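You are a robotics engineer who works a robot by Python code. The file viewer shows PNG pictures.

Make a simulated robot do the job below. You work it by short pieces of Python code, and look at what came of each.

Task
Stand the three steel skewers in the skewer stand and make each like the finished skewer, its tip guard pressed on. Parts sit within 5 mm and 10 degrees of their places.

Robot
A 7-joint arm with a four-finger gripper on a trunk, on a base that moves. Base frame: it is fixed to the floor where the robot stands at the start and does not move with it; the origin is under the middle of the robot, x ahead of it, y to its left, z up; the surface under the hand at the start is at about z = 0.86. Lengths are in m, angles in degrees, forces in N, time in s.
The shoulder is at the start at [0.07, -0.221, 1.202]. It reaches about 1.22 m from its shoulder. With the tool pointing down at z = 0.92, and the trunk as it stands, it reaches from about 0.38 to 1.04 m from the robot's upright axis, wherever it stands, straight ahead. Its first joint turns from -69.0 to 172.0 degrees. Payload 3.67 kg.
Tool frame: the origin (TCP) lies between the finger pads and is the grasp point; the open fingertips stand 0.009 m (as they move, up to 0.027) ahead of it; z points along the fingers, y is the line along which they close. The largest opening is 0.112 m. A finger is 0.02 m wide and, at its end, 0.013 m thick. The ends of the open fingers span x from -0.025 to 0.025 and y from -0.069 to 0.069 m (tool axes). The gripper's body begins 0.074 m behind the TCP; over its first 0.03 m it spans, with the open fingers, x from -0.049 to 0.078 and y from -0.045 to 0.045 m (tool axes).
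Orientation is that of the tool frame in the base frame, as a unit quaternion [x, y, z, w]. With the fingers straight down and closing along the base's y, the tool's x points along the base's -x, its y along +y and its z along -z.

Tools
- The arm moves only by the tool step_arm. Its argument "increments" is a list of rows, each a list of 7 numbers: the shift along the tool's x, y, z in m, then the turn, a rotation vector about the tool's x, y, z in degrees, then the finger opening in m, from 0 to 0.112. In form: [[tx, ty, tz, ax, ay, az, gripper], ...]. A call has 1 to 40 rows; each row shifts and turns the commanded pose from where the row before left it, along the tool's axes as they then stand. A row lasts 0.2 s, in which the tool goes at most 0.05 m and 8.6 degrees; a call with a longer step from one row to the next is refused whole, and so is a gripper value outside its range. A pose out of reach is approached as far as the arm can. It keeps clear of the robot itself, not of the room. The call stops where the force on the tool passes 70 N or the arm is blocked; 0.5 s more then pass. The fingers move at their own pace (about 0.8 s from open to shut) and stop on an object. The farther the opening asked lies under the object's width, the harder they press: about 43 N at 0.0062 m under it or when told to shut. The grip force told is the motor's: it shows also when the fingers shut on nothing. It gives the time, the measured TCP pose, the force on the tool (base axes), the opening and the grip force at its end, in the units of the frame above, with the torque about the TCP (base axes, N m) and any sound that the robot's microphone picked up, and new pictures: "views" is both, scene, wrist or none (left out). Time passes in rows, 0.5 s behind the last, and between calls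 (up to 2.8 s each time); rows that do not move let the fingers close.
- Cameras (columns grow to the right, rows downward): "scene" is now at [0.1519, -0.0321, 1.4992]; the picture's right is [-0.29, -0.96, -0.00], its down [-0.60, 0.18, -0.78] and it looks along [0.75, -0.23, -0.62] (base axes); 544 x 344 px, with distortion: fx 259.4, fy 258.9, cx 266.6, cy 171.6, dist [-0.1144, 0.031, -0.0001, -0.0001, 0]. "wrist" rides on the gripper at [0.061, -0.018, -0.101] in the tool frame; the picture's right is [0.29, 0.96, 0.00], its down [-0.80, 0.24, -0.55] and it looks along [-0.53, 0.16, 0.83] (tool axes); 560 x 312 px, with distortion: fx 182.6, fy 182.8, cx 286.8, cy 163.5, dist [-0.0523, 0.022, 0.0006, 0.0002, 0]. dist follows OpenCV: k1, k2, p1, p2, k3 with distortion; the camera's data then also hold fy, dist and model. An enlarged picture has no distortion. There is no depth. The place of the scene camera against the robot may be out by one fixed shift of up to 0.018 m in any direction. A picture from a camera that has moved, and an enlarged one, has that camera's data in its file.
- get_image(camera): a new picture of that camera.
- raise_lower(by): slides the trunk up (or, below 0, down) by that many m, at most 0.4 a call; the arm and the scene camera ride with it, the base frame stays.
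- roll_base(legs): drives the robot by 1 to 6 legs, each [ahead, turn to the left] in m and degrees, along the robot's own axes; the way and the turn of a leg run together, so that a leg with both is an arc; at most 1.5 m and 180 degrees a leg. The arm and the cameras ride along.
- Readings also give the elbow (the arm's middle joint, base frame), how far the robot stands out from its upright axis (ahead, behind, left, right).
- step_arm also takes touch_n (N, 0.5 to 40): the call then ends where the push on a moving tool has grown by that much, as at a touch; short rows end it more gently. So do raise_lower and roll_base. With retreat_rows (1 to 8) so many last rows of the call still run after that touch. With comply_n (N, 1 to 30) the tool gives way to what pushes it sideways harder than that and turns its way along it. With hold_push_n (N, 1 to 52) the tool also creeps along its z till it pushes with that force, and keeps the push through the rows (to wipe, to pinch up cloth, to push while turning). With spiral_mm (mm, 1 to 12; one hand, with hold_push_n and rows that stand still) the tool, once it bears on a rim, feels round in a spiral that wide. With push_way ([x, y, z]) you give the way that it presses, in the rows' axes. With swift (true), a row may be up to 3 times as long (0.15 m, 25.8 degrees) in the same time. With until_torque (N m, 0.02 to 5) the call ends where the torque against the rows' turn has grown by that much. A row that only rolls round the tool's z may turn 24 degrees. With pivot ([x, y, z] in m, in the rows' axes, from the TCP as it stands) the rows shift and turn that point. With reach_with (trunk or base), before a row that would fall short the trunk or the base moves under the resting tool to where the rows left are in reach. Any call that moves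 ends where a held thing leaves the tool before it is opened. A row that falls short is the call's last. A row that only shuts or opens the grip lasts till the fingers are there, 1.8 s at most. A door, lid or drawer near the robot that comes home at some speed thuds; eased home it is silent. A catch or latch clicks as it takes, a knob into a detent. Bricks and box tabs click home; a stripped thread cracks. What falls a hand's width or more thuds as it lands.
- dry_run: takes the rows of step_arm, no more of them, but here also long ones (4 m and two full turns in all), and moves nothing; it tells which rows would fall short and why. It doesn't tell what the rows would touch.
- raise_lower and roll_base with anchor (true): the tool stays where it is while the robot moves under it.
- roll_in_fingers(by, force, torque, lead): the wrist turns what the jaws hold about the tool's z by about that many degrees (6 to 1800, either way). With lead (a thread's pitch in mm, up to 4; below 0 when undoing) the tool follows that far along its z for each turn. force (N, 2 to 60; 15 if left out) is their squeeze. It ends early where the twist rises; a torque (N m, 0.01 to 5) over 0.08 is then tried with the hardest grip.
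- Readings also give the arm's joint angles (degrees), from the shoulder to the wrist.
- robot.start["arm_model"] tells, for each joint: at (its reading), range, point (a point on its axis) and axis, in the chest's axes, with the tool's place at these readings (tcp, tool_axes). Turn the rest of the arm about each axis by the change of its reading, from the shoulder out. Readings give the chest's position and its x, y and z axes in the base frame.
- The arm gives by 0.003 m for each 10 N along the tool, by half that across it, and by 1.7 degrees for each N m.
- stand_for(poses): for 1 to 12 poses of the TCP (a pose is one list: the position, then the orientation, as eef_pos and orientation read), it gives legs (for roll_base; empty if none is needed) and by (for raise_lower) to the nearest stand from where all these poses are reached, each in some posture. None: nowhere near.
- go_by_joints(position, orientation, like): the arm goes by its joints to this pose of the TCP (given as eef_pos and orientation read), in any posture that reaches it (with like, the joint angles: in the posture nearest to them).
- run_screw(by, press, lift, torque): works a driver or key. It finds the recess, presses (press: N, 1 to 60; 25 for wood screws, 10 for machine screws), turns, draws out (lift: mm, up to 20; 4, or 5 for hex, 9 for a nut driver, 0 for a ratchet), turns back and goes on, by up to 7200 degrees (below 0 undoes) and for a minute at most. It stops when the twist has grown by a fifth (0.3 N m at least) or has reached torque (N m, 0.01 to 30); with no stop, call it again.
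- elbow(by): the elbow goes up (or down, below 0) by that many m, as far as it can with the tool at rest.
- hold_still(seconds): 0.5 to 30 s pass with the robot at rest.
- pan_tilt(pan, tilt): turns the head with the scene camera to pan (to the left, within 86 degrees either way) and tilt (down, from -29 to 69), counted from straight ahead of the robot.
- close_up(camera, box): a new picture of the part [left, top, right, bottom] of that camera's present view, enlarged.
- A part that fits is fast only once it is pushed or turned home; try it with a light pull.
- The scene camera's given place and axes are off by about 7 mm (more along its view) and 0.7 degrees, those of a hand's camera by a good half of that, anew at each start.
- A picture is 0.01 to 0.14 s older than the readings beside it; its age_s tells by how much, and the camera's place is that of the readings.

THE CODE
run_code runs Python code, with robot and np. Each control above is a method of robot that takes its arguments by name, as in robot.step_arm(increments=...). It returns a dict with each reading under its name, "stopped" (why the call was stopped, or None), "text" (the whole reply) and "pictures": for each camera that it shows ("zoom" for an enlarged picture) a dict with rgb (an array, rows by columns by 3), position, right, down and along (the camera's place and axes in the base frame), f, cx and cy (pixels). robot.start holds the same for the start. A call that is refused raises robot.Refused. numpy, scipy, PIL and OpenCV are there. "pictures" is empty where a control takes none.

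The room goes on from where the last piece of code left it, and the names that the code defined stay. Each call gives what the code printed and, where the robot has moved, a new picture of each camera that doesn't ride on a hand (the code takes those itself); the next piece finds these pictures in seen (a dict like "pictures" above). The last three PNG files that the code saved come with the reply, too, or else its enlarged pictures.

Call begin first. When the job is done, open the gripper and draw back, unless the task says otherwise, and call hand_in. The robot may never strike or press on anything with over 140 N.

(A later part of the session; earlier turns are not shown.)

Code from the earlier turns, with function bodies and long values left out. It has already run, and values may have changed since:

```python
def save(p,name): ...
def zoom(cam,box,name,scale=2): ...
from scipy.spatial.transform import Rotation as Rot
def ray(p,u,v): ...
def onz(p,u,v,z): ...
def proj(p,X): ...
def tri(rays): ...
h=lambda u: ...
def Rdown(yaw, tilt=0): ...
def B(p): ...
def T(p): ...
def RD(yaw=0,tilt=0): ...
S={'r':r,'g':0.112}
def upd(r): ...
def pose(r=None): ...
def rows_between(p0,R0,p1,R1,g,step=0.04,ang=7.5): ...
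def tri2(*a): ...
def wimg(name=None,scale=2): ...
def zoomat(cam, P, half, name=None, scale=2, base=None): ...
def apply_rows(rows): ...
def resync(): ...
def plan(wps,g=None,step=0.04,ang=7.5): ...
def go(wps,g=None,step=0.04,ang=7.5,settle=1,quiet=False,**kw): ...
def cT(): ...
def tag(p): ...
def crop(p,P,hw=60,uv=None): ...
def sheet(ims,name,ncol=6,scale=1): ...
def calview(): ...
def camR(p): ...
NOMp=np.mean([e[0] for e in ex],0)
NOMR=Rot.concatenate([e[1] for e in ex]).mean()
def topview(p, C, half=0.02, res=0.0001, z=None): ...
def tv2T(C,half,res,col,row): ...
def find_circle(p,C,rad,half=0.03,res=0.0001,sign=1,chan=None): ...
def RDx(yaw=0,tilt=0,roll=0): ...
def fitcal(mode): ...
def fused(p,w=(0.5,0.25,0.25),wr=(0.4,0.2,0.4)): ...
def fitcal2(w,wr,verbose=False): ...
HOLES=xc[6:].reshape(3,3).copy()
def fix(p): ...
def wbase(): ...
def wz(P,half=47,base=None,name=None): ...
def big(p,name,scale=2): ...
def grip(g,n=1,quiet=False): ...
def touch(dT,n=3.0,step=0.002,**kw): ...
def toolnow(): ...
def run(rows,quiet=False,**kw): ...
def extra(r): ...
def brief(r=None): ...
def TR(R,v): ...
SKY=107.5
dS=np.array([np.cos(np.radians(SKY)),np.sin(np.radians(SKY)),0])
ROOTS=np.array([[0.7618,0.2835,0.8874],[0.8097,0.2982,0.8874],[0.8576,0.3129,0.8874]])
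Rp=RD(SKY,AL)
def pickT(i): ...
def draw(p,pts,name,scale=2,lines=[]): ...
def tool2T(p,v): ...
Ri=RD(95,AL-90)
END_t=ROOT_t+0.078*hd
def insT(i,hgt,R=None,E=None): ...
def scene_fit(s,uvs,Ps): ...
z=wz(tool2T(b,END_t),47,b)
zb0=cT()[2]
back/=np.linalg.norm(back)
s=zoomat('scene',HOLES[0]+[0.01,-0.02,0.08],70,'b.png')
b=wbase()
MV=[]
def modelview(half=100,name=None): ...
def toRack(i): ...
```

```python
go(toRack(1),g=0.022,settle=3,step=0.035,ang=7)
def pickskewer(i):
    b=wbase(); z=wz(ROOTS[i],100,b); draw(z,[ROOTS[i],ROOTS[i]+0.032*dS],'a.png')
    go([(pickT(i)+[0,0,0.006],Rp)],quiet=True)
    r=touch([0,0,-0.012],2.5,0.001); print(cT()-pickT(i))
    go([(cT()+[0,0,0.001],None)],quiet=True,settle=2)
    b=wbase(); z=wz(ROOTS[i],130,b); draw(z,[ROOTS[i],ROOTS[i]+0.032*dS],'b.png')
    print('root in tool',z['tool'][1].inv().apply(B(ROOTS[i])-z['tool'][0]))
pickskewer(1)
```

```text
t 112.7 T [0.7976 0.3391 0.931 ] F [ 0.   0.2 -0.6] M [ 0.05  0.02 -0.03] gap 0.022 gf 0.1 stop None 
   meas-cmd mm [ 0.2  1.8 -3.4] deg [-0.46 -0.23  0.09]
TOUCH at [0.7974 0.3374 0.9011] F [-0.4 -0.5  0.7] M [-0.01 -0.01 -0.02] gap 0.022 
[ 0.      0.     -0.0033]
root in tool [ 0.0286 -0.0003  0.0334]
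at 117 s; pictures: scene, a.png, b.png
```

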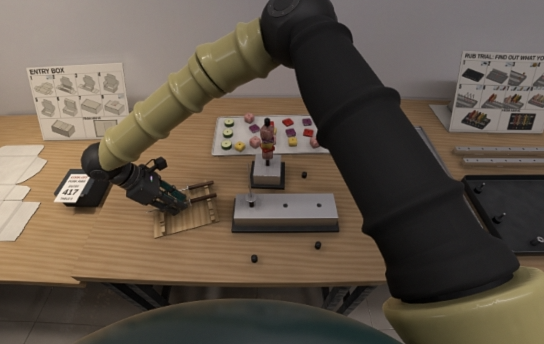

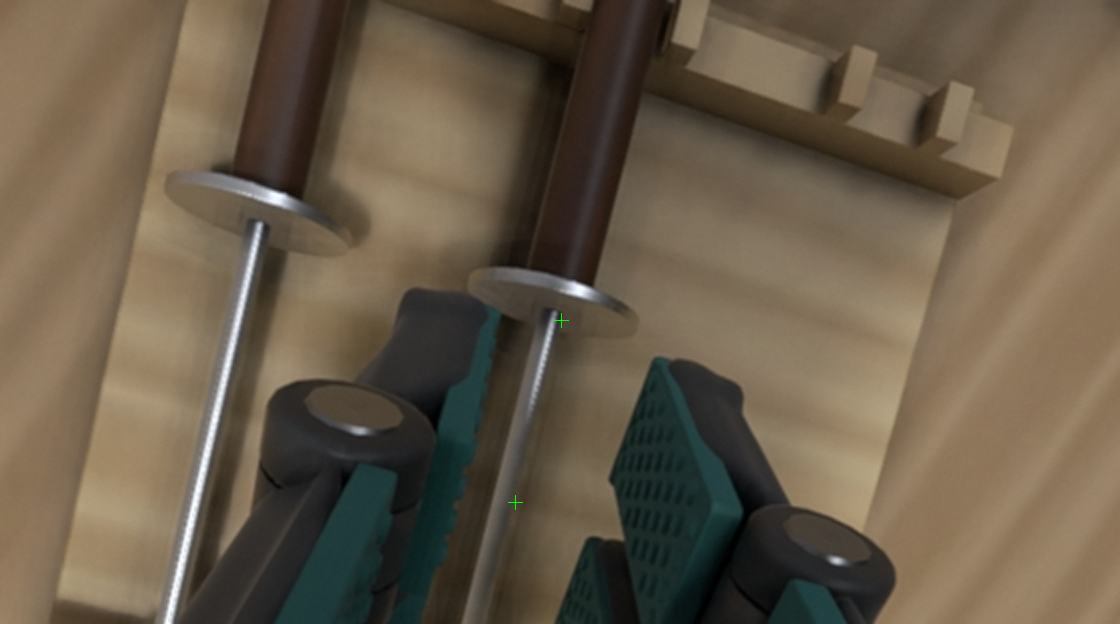

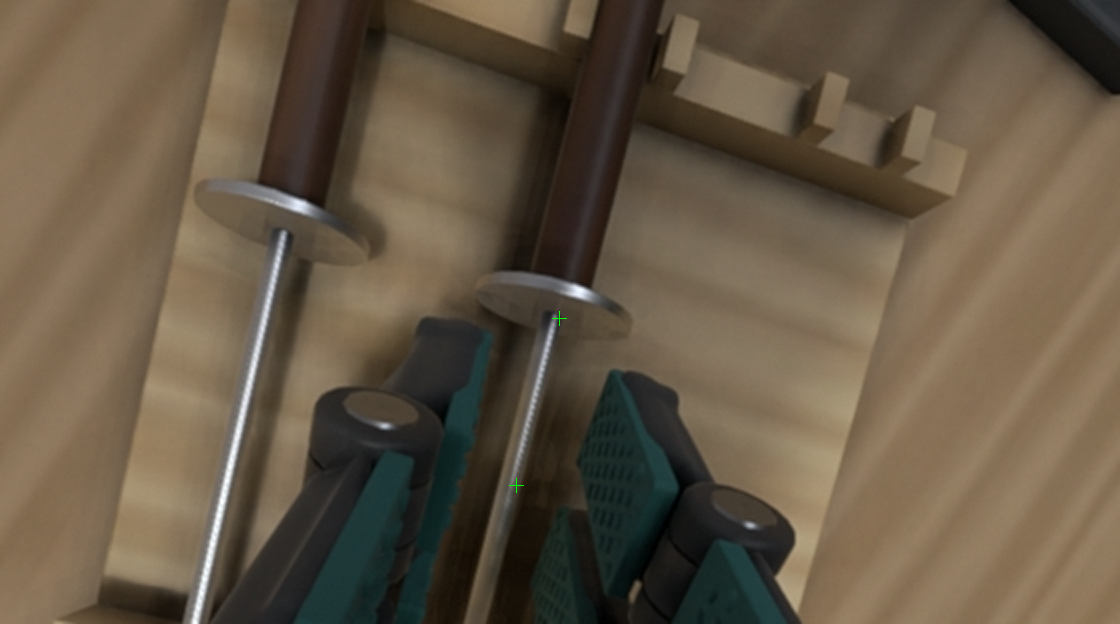

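```python
OFFI=np.array([0.0021,-0.0176,0.1200])
def carry(i):
    grip(0.008,2,True); grip(0.0,3)
    go([(cT()+[0,0,0.015],None)],step=0.005,quiet=True)
    v=HOLES[i][1]-0.03
    wps=[(np.r_[cT()[:2],1.08],None),((0.80,0.30,1.16),RD(105,15)),((0.80,v,1.16),RD(100,10)),((0.79,v,1.12),Ri),(HOLES[i]+OFFI+[0,0,0.03],Ri)]
    t=robot.dry_run(increments=plan(wps,step=1,ang=45))['text']; print(t)
    if 'every row' not in t: return
    go(wps,step=0.03,ang=6,settle=4)
    go([(HOLES[i]+OFFI+[0,0,0.004],Ri)],step=0.006,settle=4)
    lookins(i)
def lookins(i):
    global z,s
    b=wbase()
    z=wz(tool2T(b,END_t),47,b); draw(z,[tool2T(z,END_t),HOLES[i]],'a.png')
    s=zoomat('scene',HOLES[i]+[0.01,0.015,0.01],46,'b.png'); print('tool-hole',toolnow()[0]-HOLES[i])
carry(1)
```

```text
t 118.4 T [0.7982 0.3387 0.9022] F [ 0.1  0.2 -0. ] M [-0.01 -0.01 -0.02] gap 0.004 gf 39.7 stop None 
every row is in reach
t 127.5 T [0.7788 0.0105 1.0646] F [ 0.2  0.1 -0.5] M [-0.03  0.03  0.03] gap 0.004 gf 39.9 stop None 
   meas-cmd mm [-0.5 -0.8  2.2] deg [-0.27  0.28 -0.02]
t 129.4 T [0.7801 0.0108 1.0393] F [-0.1  0.1 -0.2] M [-0.01 -0.03 -0.01] gap 0.004 gf 39.5 stop None 
   meas-cmd mm [ 0.8 -0.5  2.9] deg [-0.27  0.28 -0.02]
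tool-hole [ 0.0023 -0.0182  0.1263]
at 129 s; pictures: scene, a.png, b.png
```

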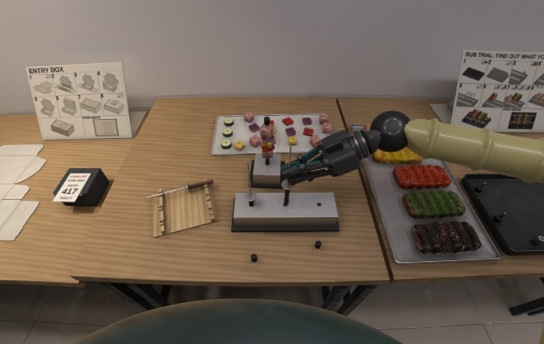

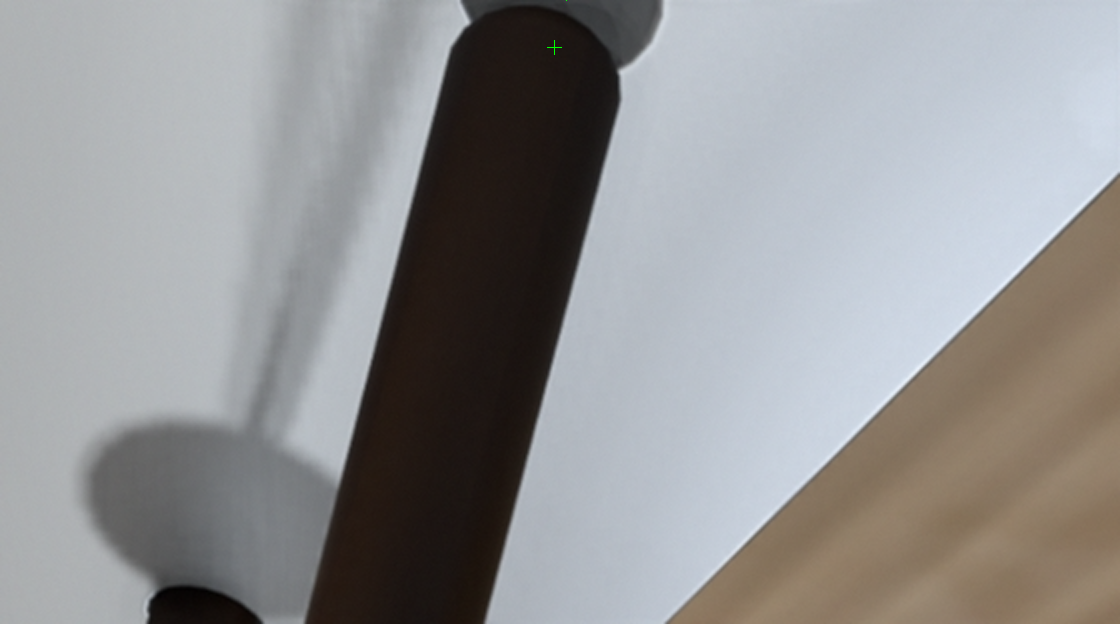

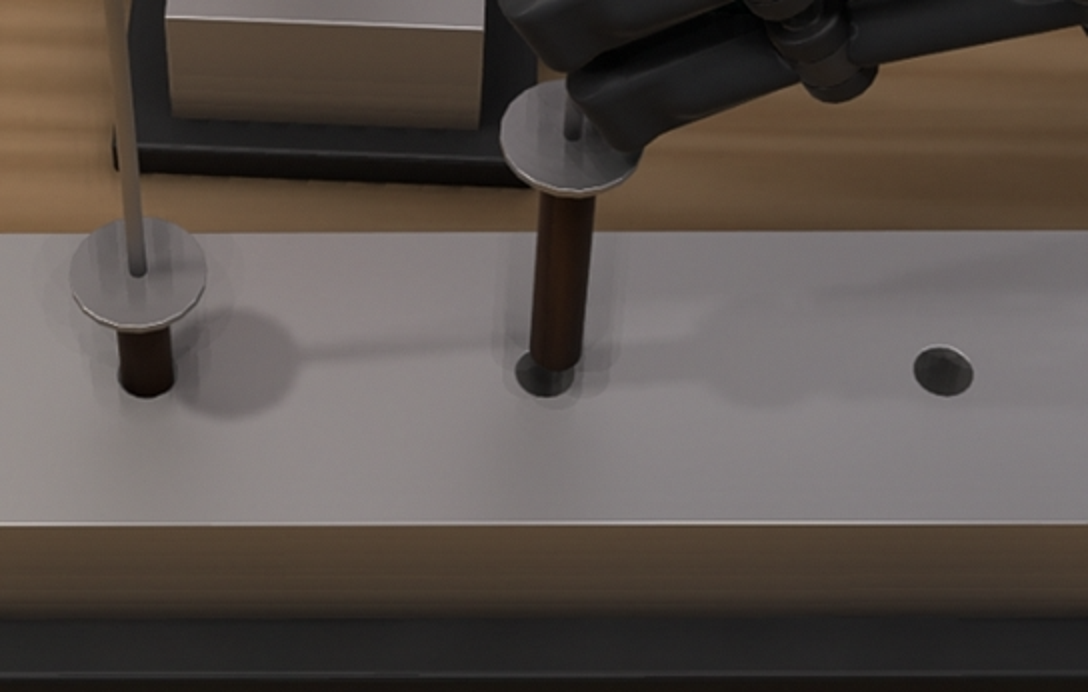

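```python
go([(cT()+[-0.0002,0.0018,-0.002],None)],settle=3); lookins(1)
r=touch([0,0,-0.016],4,0.001)
```

```text
t 130.3 T [0.7787 0.0123 1.0365] F [-0.   0.2 -0.6] M [-0.01  0.01  0.  ] gap 0.004 gf 40.3 stop None 
   meas-cmd mm [-0.4 -0.8  2.1] deg [-0.27  0.28 -0.02]
tool-hole [ 0.0014 -0.0161  0.1238]
t 134.2 T [0.7792 0.013  1.0214] F [ 0.  -0.3 -0.5] M [0.   0.   0.02] gap 0.004 gf 40.3 stop None 
   meas-cmd mm [ 0.1 -0.1  3. ] deg [-0.27  0.28 -0.02]
at 134 s; pictures: scene, a.png, b.png
```

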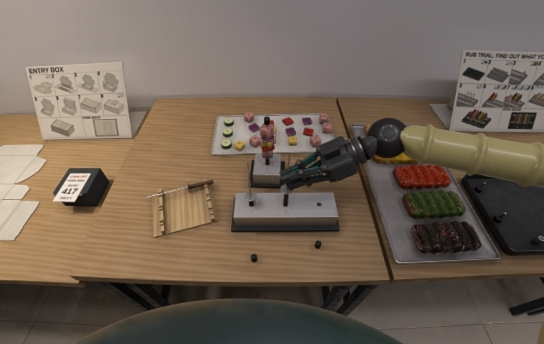

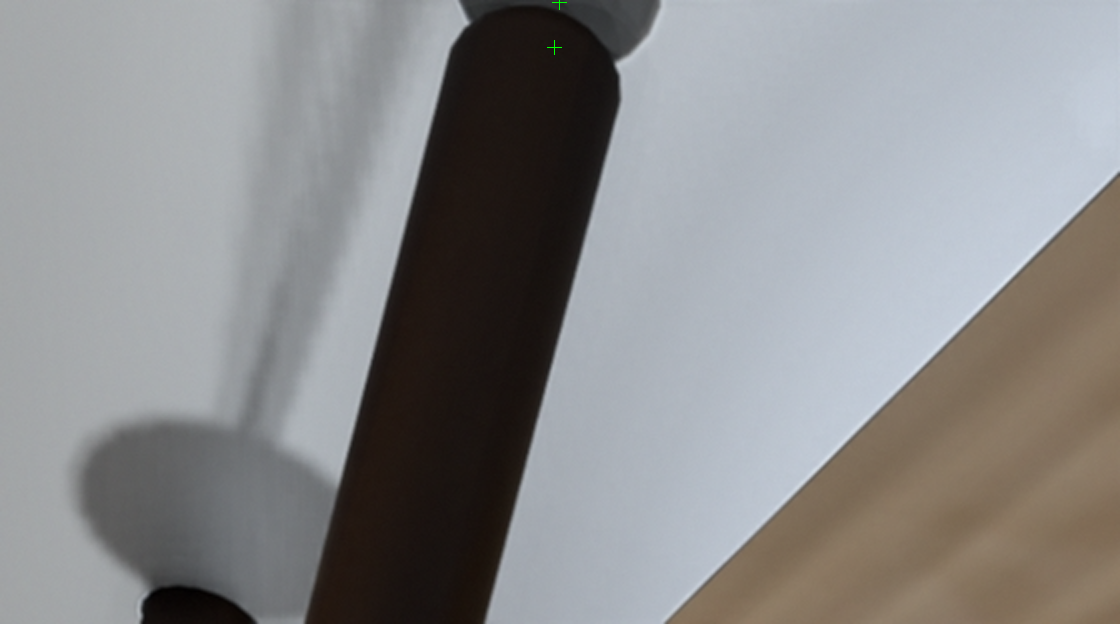

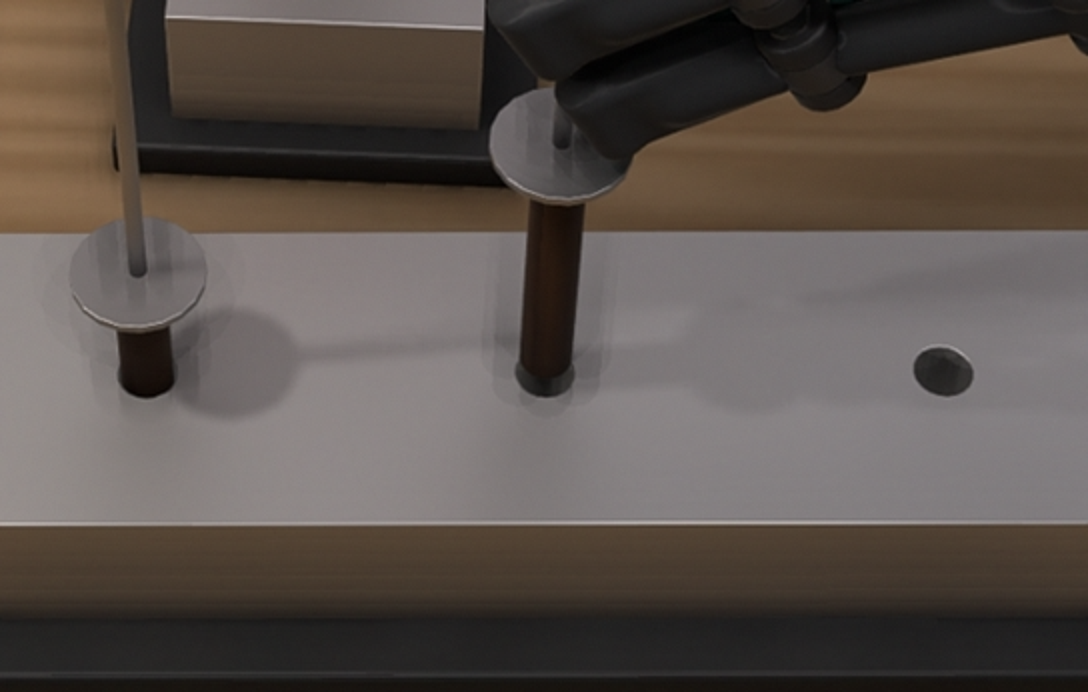

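```python
def sync(k=0.5,kr=0.2):
    b=robot.get_image(camera='wrist')['pictures']['wrist']; p,R=pose()
    Rm=Rot.concatenate([camR(b)*NOMR.inv(),R]).mean()
    pm=0.5*(p+np.array(b['position'])-Rm.apply(NOMp))
    S['cp']=S['cp']+k*(pm-S['cp'])
def seat(i):
    sync(0.7)
    r=touch([0,0,-0.036],8,0.002); print('depth',HOLES[i][2]+0.1198-cT()[2])
    if abs(HOLES[i][2]+0.1198-cT()[2]-0.040)>0.003: print('not home?'); return False
    grip(0.012,2,True); grip(0.035,2)
    go([(cT()+back*0.05+[0,0,0.015],None)],step=0.015)
    return True
if seat(1):
    modelview(110,'c.png')
    t=robot.dry_run(increments=plan(toRack(2),step=1,ang=45))['text']; print(t)
    if 'every row' in t:
        go(toRack(2),g=0.022,settle=6,step=0.035,ang=7); sync(0.3); pickskewer(2)
```

```text
TOUCH at [0.7791 0.0131 0.9926] F [0.9 0.4 1.9] M [-0.01 -0.05 -0.04] gap 0.004 
depth 0.03965779741672093
t 140.1 T [0.7792 0.0122 0.9923] F [-0.2 -0.3 -0.1] M [-0.03 -0.    0.02] gap 0.0346 gf 0.0 stop None 
t 141.5 T [ 0.7824 -0.0377  1.0064] F [ 0.5 -0.1  0. ] M [ 0.01 -0.03 -0.05] gap 0.0346 gf 0.1 stop None 
   meas-cmd mm [-1.1 -1.1 -1.2] deg [-0.16  0.17  0.02]
every row is in reach
t 147.5 T [0.8452 0.3511 0.9301] F [ 0.2 -0.1 -0.2] M [-0.01  0.03 -0.04] gap 0.022 gf 0.0 stop None 
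   meas-cmd mm [-0.1 -0.9 -4.3] deg [-0.08  0.17  0.27]
TOUCH at [0.8453 0.3521 0.902 ] F [-1.5 -0.5  1.4] M [ 0.02  0.02 -0.05] gap 0.022 
[ 0.      0.     -0.0025]
root in tool [0.0282 0.0004 0.0329]
at 152 s; pictures: scene, c.png, a.png, b.png
```

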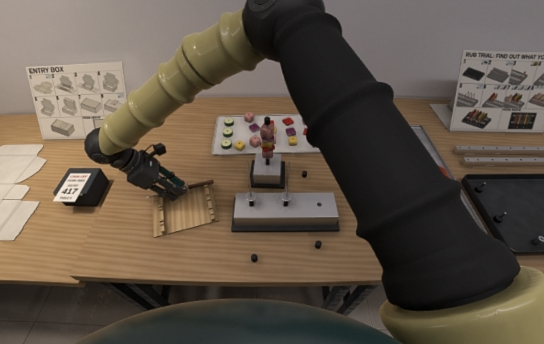

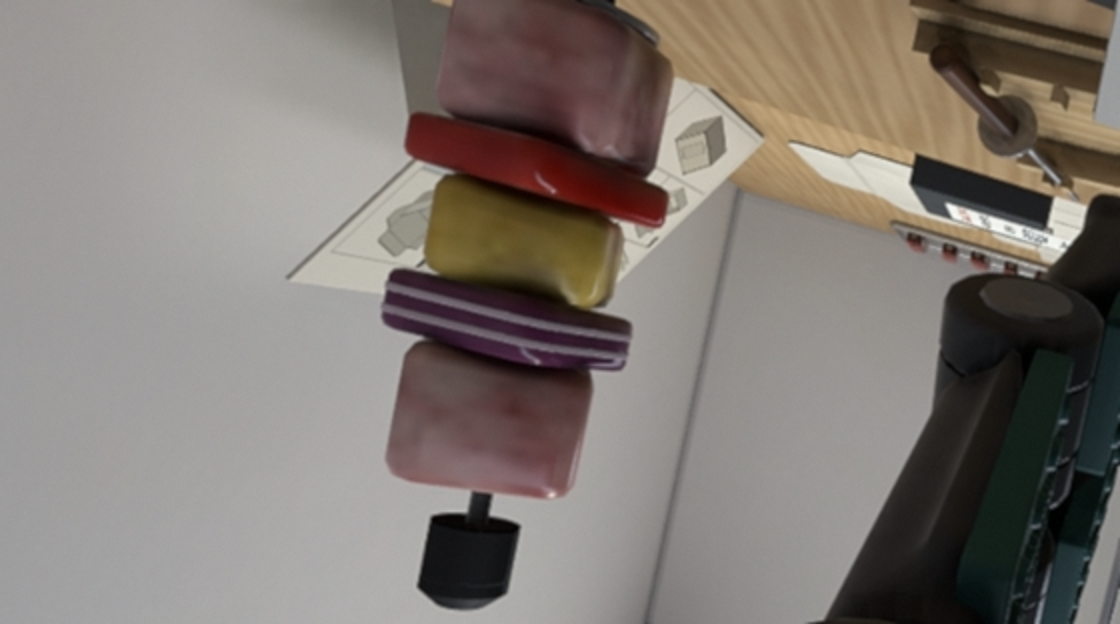

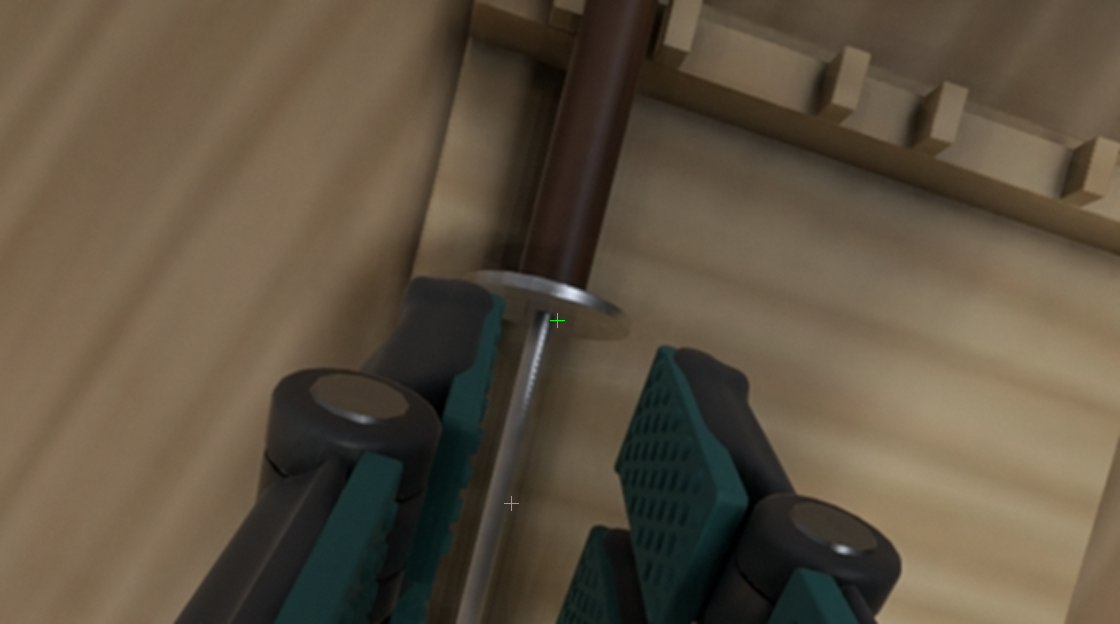

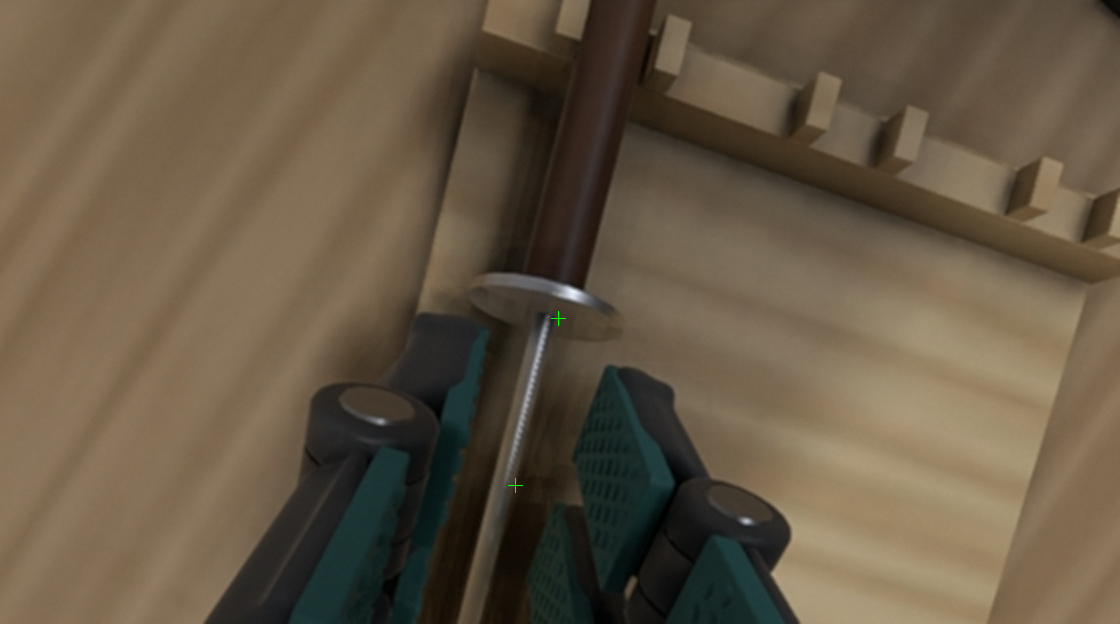

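```python
go([(cT()+TR(Rp,[0,-0.0008,0]),None)],quiet=True)
def carry(i):
    grip(0.008,2,True); grip(0.0,3)
    go([(cT()+[0,0,0.015],None)],step=0.005,quiet=True)
    v=HOLES[i][1]-0.03
    wps=[(np.r_[cT()[:2],1.08],None),((0.81,0.30,1.16),RD(105,15)),((0.81,v,1.16),RD(100,10)),((0.80,v,1.12),Ri),(HOLES[i]+OFFI+[0,0,0.03],Ri)]
    t=robot.dry_run(increments=plan(wps,step=1,ang=45))['text']; print(t)
    if 'every row' not in t: return
    go(wps,step=0.03,ang=6,settle=4); sync(0.8)
    go([(HOLES[i]+OFFI+[0,0.001,0.004],Ri)],step=0.006,settle=4)
    lookins(i)
carry(2)
```

```text
t 154.1 T [0.8453 0.3517 0.9032] F [-0.1 -0.2 -0. ] M [-0.02 -0.01  0.01] gap 0.004 gf 39.8 stop None 
every row is in reach
RESYNC e [ 58.7 419.9  37.7] [ -4.21  87.11 -12.2 ]
t 157.6 T [0.8374 0.3414 1.1001] F [-0.   0.6 -0.3] M [-0.07 -0.03 -0.04] gap 0.0 gf 35.3 stop stopped in row 9: the held thing left the tool; the commanded pose is now the measured one 
t 173.7 T [ 0.777  -0.0809  1.0342] F [ 0.  -0.1 -0.1] M [-0.02  0.   -0.02] gap 0.0 gf 34.9 stop None 
   meas-cmd mm [-1.8 -3.4 -2.2] deg [-0.07 -0.38 -0.17]
tool-hole [ 0.0009 -0.0194  0.1217]
at 174 s; pictures: scene, a.png, b.png
```

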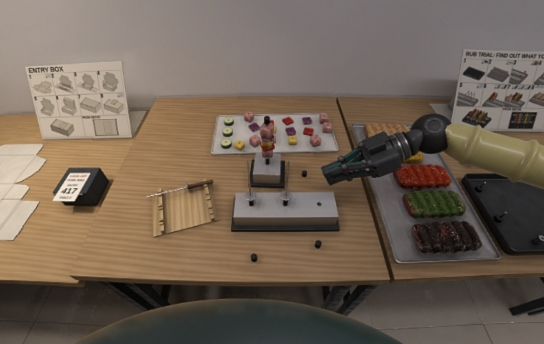

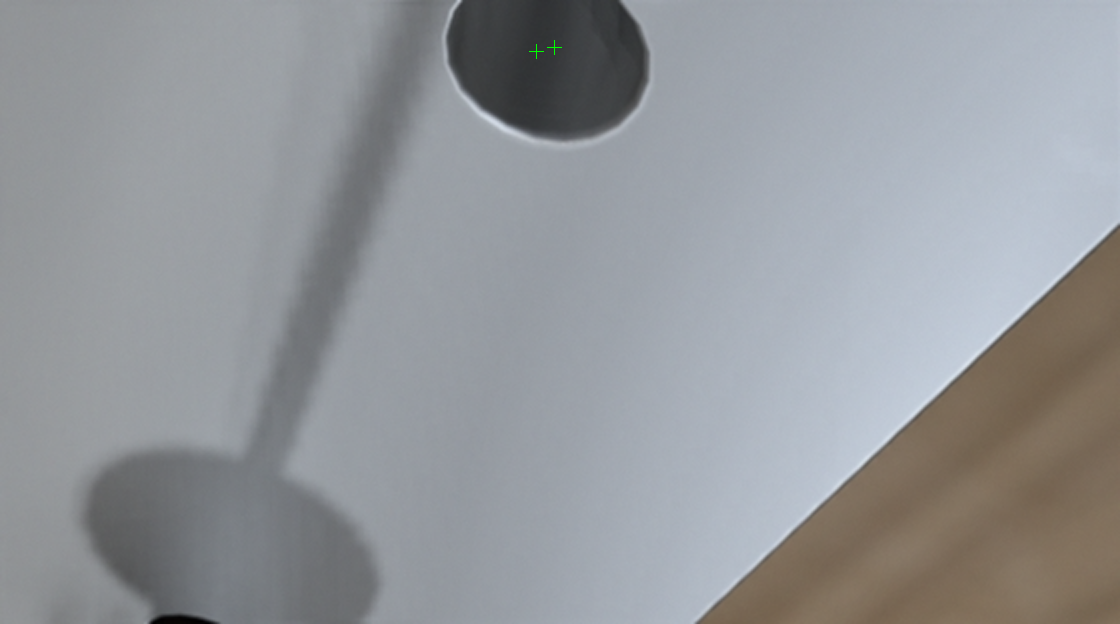

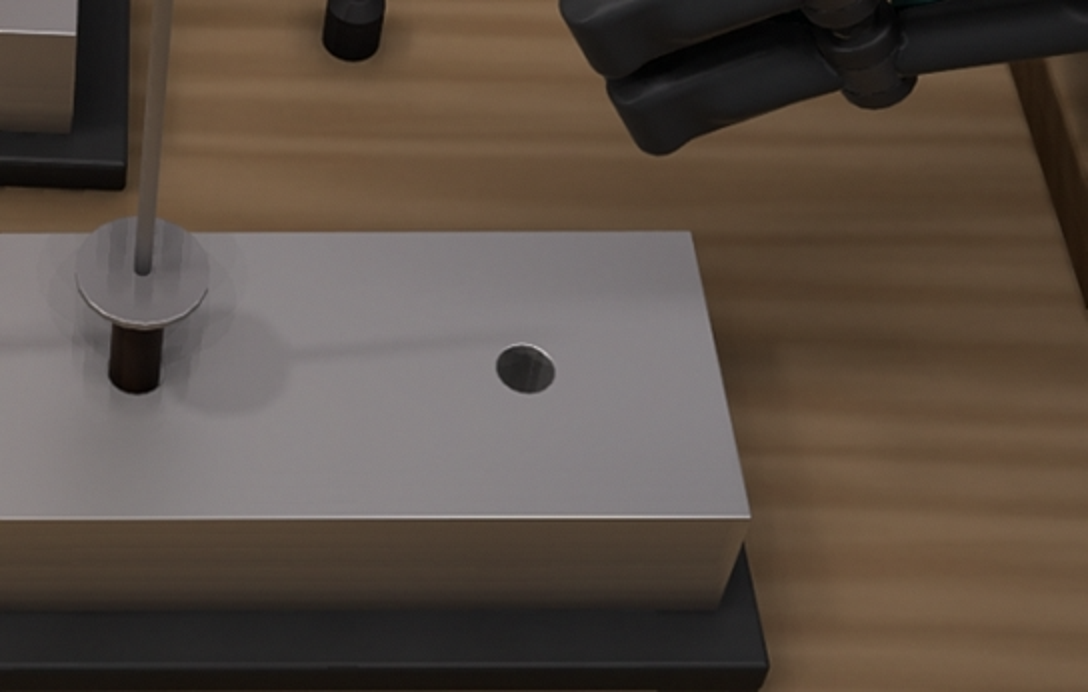

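```python
class Halt(Exception): pass
_run=run
def run(rows,quiet=False,**kw):
    r=_run(rows,quiet,**kw)
    if r['stopped'] and not ('touch_n' in kw and 'changed by as much' in r['stopped']): raise Halt(r['stopped'])
    if 'short' in r['text']: raise Halt(r['text'])
    return r
s1=zoom('scene',[140,170,235,240],'a.png')
s2=zoom('scene',[215,110,345,240],'b.png')
b=wbase(); big(b,'c.png')
```

```text
at 174 s; pictures: a.png, b.png, c.png
```

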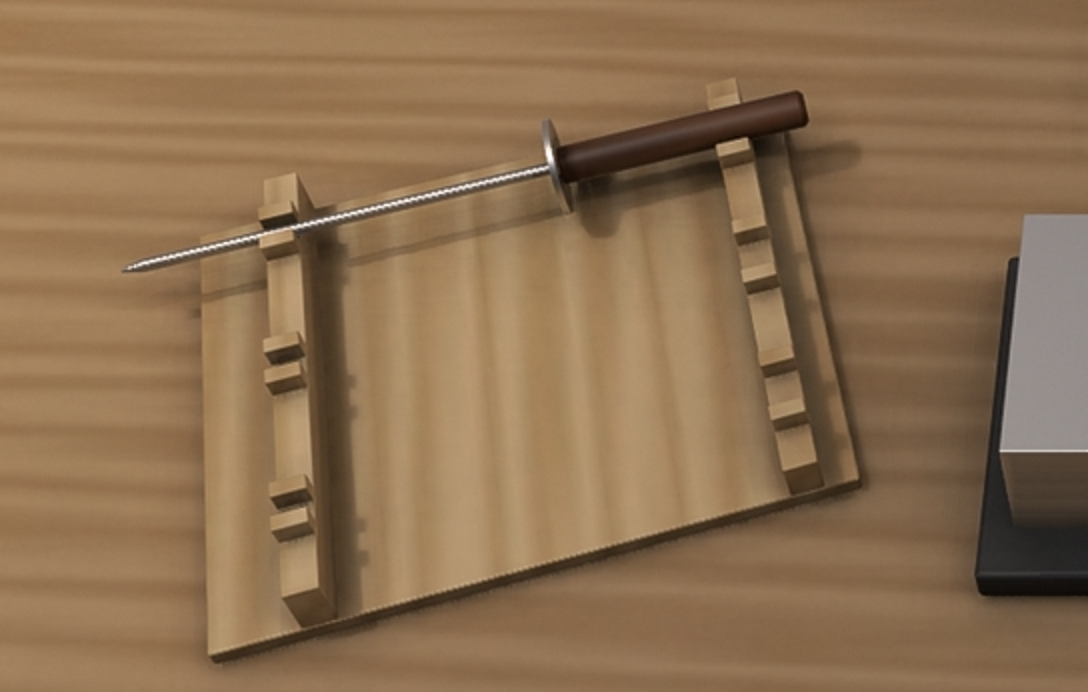

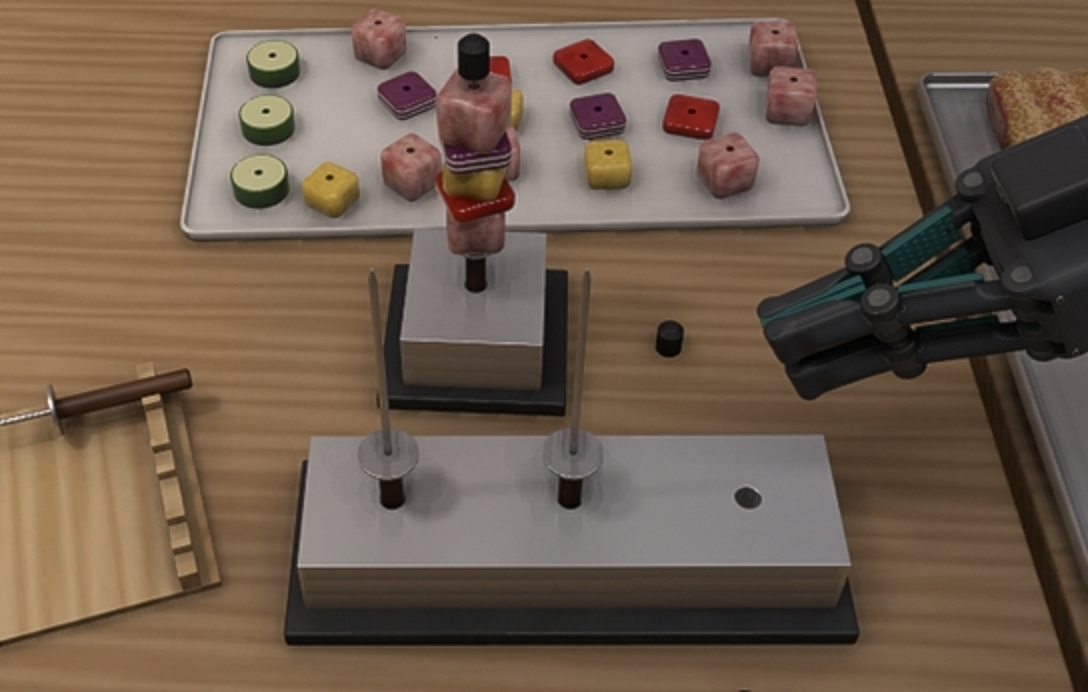

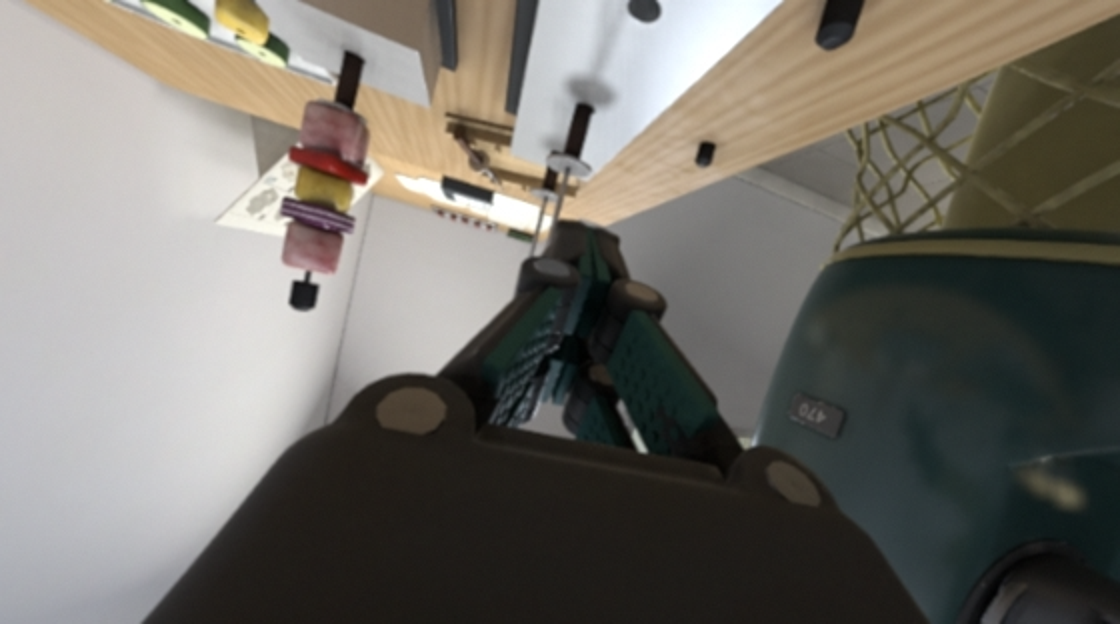

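```python
AL=20.; Rp=RD(SKY,AL); Z0=0.0155; Ri=RD(95,AL-90)
hd=np.array([np.cos(np.radians(AL)),0,np.sin(np.radians(AL))])
ROOTS[2]+=0.001*dS
t=robot.dry_run(increments=plan(toRack(2),step=1,ang=45))['text']; print(t)
if 'every row' in t:
    go(toRack(2),g=0.022,settle=4,step=0.035,ang=7); sync(0.8); go([(pickT(2)+[0,0,0.02],Rp)],settle=3)
    b=wbase(); z=wz(ROOTS[2],100,b); draw(z,[ROOTS[2],ROOTS[2]+0.032*dS],'a.png')
    print(z['f'],z['cx'],z['cy'])
```

```text
every row is in reach
t 179.1 T [0.8453 0.3468 0.9325] F [ 0.1 -0.1 -0.8] M [-0.02  0.02  0.01] gap 0.022 gf 0.1 stop None 
   meas-cmd mm [-0.7 -2.6  0.5] deg [ 0.07 -0.46  0.  ]
t 180.0 T [0.8437 0.3502 0.9224] F [-0.1  0.  -0.3] M [-0.01 -0.01 -0.01] gap 0.022 gf 0.0 stop None 
   meas-cmd mm [-2.4  0.8  0.4] deg [-0.02 -0.37  0.07]
497.4 265.2 315.4
at 180 s; pictures: scene, a.png
```

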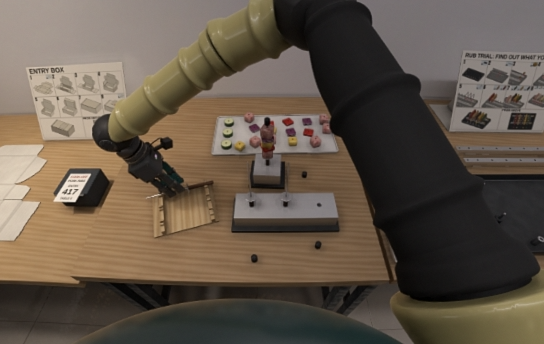

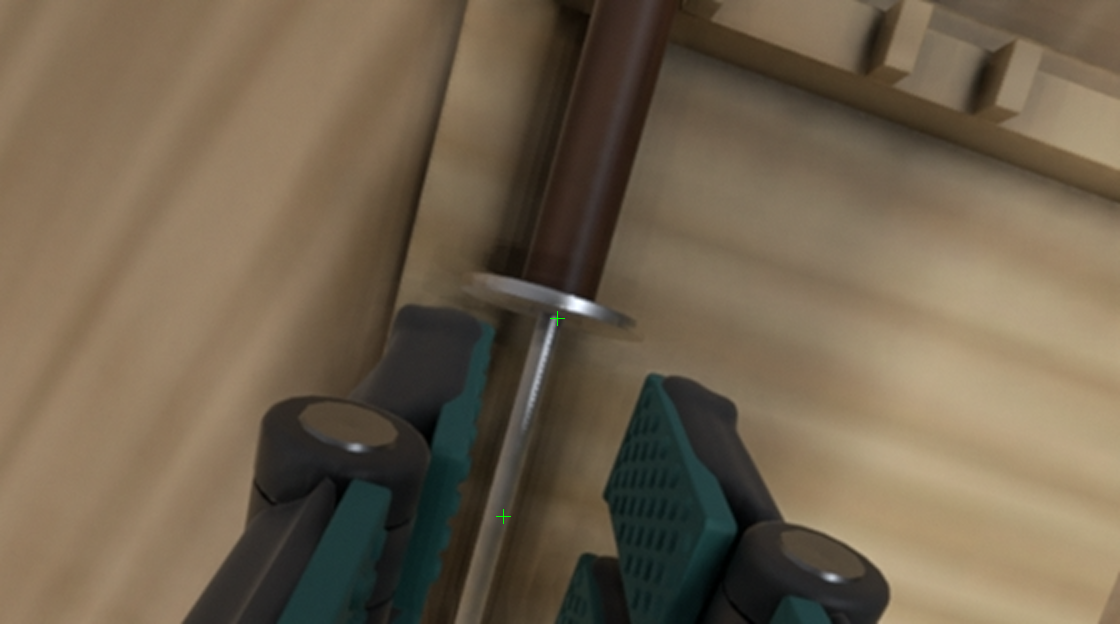

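```python
sync(0.7)
go([(pickT(2)+[0,0,0.006],Rp)],quiet=True)
r=touch([0,0,-0.014],3.5,0.001); print(cT()-pickT(2))
go([(cT()+[0,0,0.0003],None)],quiet=True,settle=2)
b=wbase(); z=wz(ROOTS[2],130,b); draw(z,[ROOTS[2],ROOTS[2]+0.032*dS],'a.png')
rt=z['tool'][1].inv().apply(B(ROOTS[2])-z['tool'][0]); print('root in tool',rt)
grip(0.008,2,True); grip(0.0,4)
go([(cT()+[0,0,0.015],None)],step=0.003,settle=5)
b=wbase(); z=wz(ROOTS[2]+[0,0,0.015],130,b); draw(z,[tool2T(z,rt)],'b.png')
s=zoomat('scene',ROOTS[2]+[0,0.02,0.03],60,'c.png')
```

```text
TOUCH at [0.8461 0.3494 0.8998] F [ 0.1 -0.6  1.5] M [-0.01 -0.    0.02] gap 0.022 
[ 0.      0.     -0.0022]
root in tool [0.0308 0.0001 0.0253]
t 186.1 T [0.8474 0.3511 0.9011] F [0.1 0.  0.1] M [-0.01 -0.    0.02] gap 0.004 gf 39.5 stop None 
t 188.4 T [0.8493 0.3512 0.9136] F [ 0.  -0.1 -0.3] M [-0.01 -0.    0.03] gap 0.004 gf 39.8 stop None 
   meas-cmd mm [ 3.3  1.8 -1.5] deg [ 0.06 -0.45  0.08]
at 188 s; pictures: scene, a.png, b.png, c.png
```

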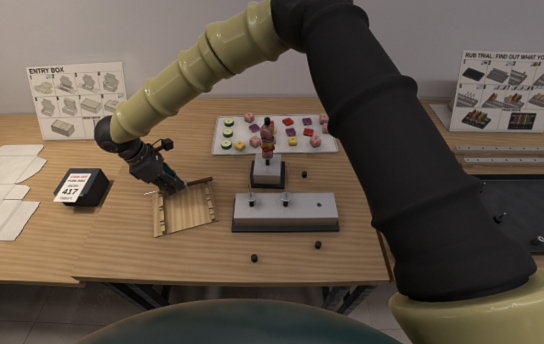

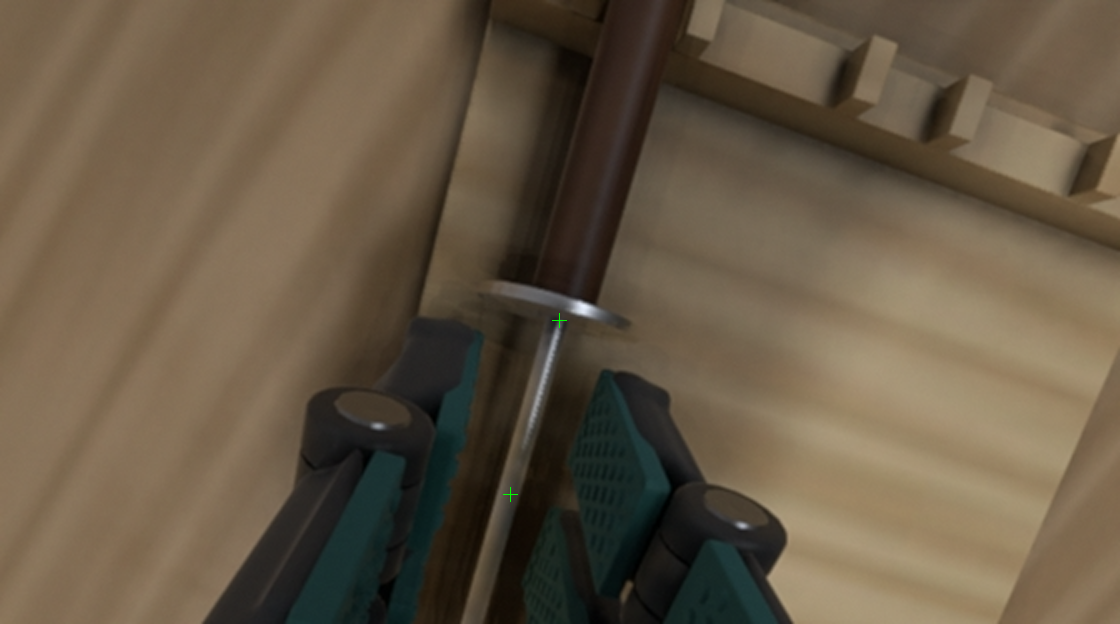

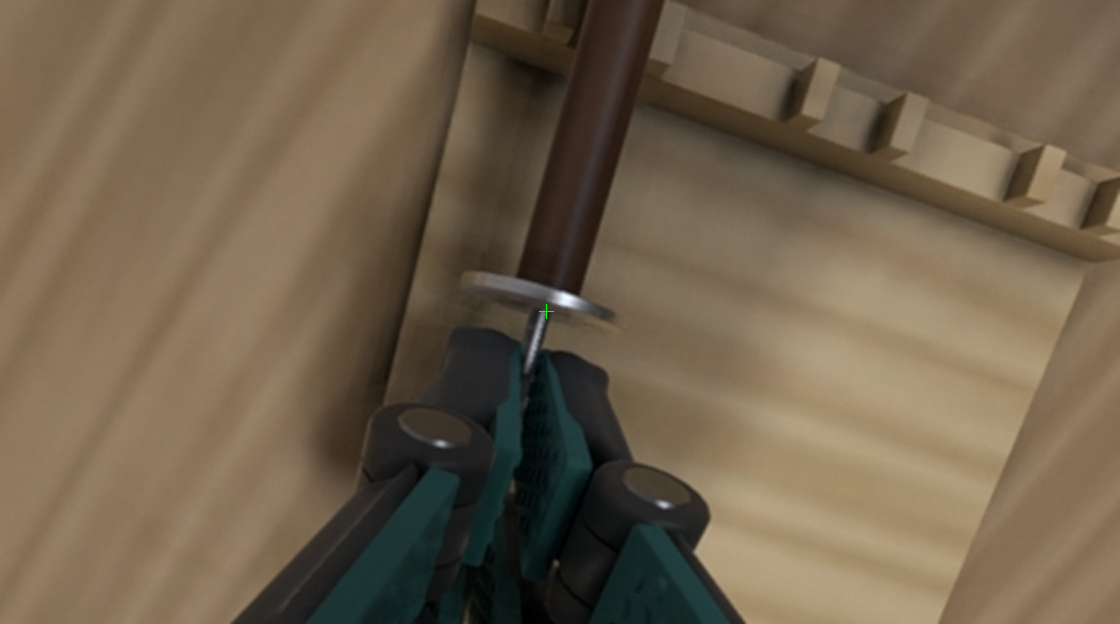

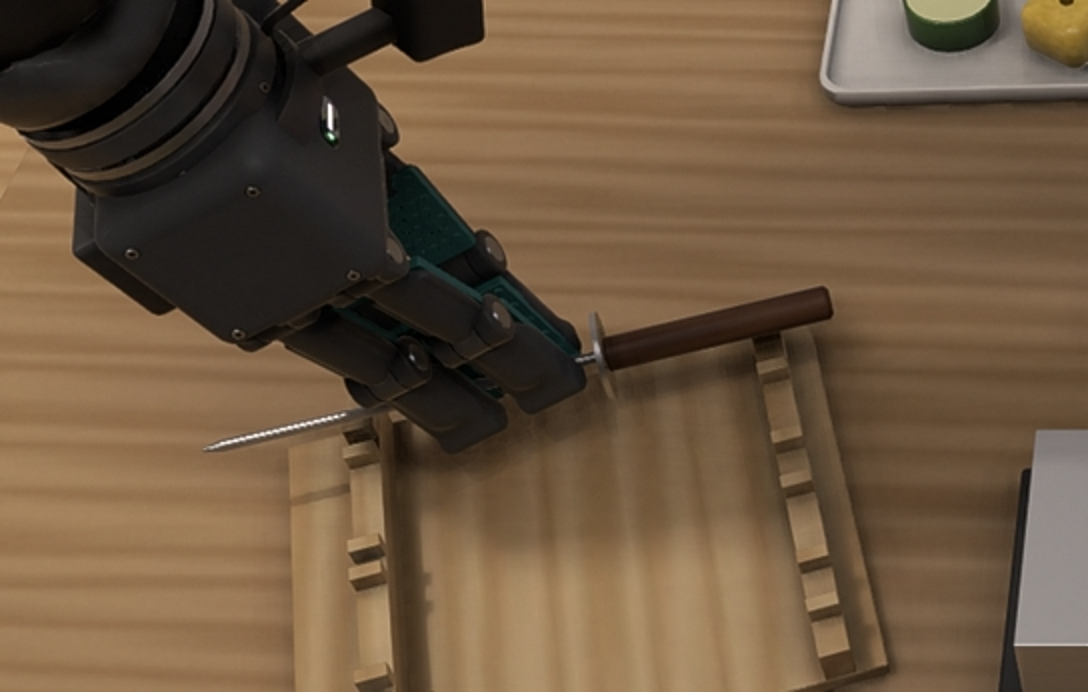

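```python
ROOT_t=np.array([0.0308,-0.0007,0.0256]); END_t=ROOT_t+0.078*hd
v=HOLES[2][1]-0.03
wps=[(np.r_[cT()[:2],1.08],None),((0.81,0.30,1.16),RD(105,12)),((0.81,v,1.16),RD(100,10)),((0.80,v,1.12),Ri),(insT(2,0.03),Ri)]
t=robot.dry_run(increments=plan(wps,step=1,ang=45))['text']; print(t)
assert 'every row' in t
go([(cT()+[0,0,0.03],None)],step=0.01,quiet=True)
go(wps,step=0.025,ang=5,settle=4); sync(0.8)
go([(insT(2,0.005),Ri)],step=0.006,settle=4)
b=wbase()
z=wz(tool2T(b,END_t-0.03*hd),70,b); draw(z,[tool2T(z,END_t-a*hd) for a in (0,0.02,0.04,0.06,0.078)]+[HOLES[2]],'a.png')
s=zoomat('scene',HOLES[2]+[0.01,0.015,0.01],46,'b.png'); print('end-hole',tool2T(z,END_t)-HOLES[2])
```

```text
every row is in reach
t 200.3 T [ 0.778  -0.0786  1.0545] F [-0.1  0.  -0.5] M [-0.02  0.02  0.01] gap 0.004 gf 40.3 stop None 
   meas-cmd mm [ 0.9 -4.2 -3.6] deg [ 0.01  0.2  -0.25]
t 202.0 T [ 0.7782 -0.0737  1.0328] F [-0.2  0.1 -0.4] M [ 0.02 -0.02 -0.01] gap 0.004 gf 39.8 stop None 
   meas-cmd mm [ 1.1  0.7 -0.3] deg [ 0.01  0.2  -0.25]
end-hole [0.0016 0.0008 0.0052]
at 202 s; pictures: scene, a.png, b.png
```

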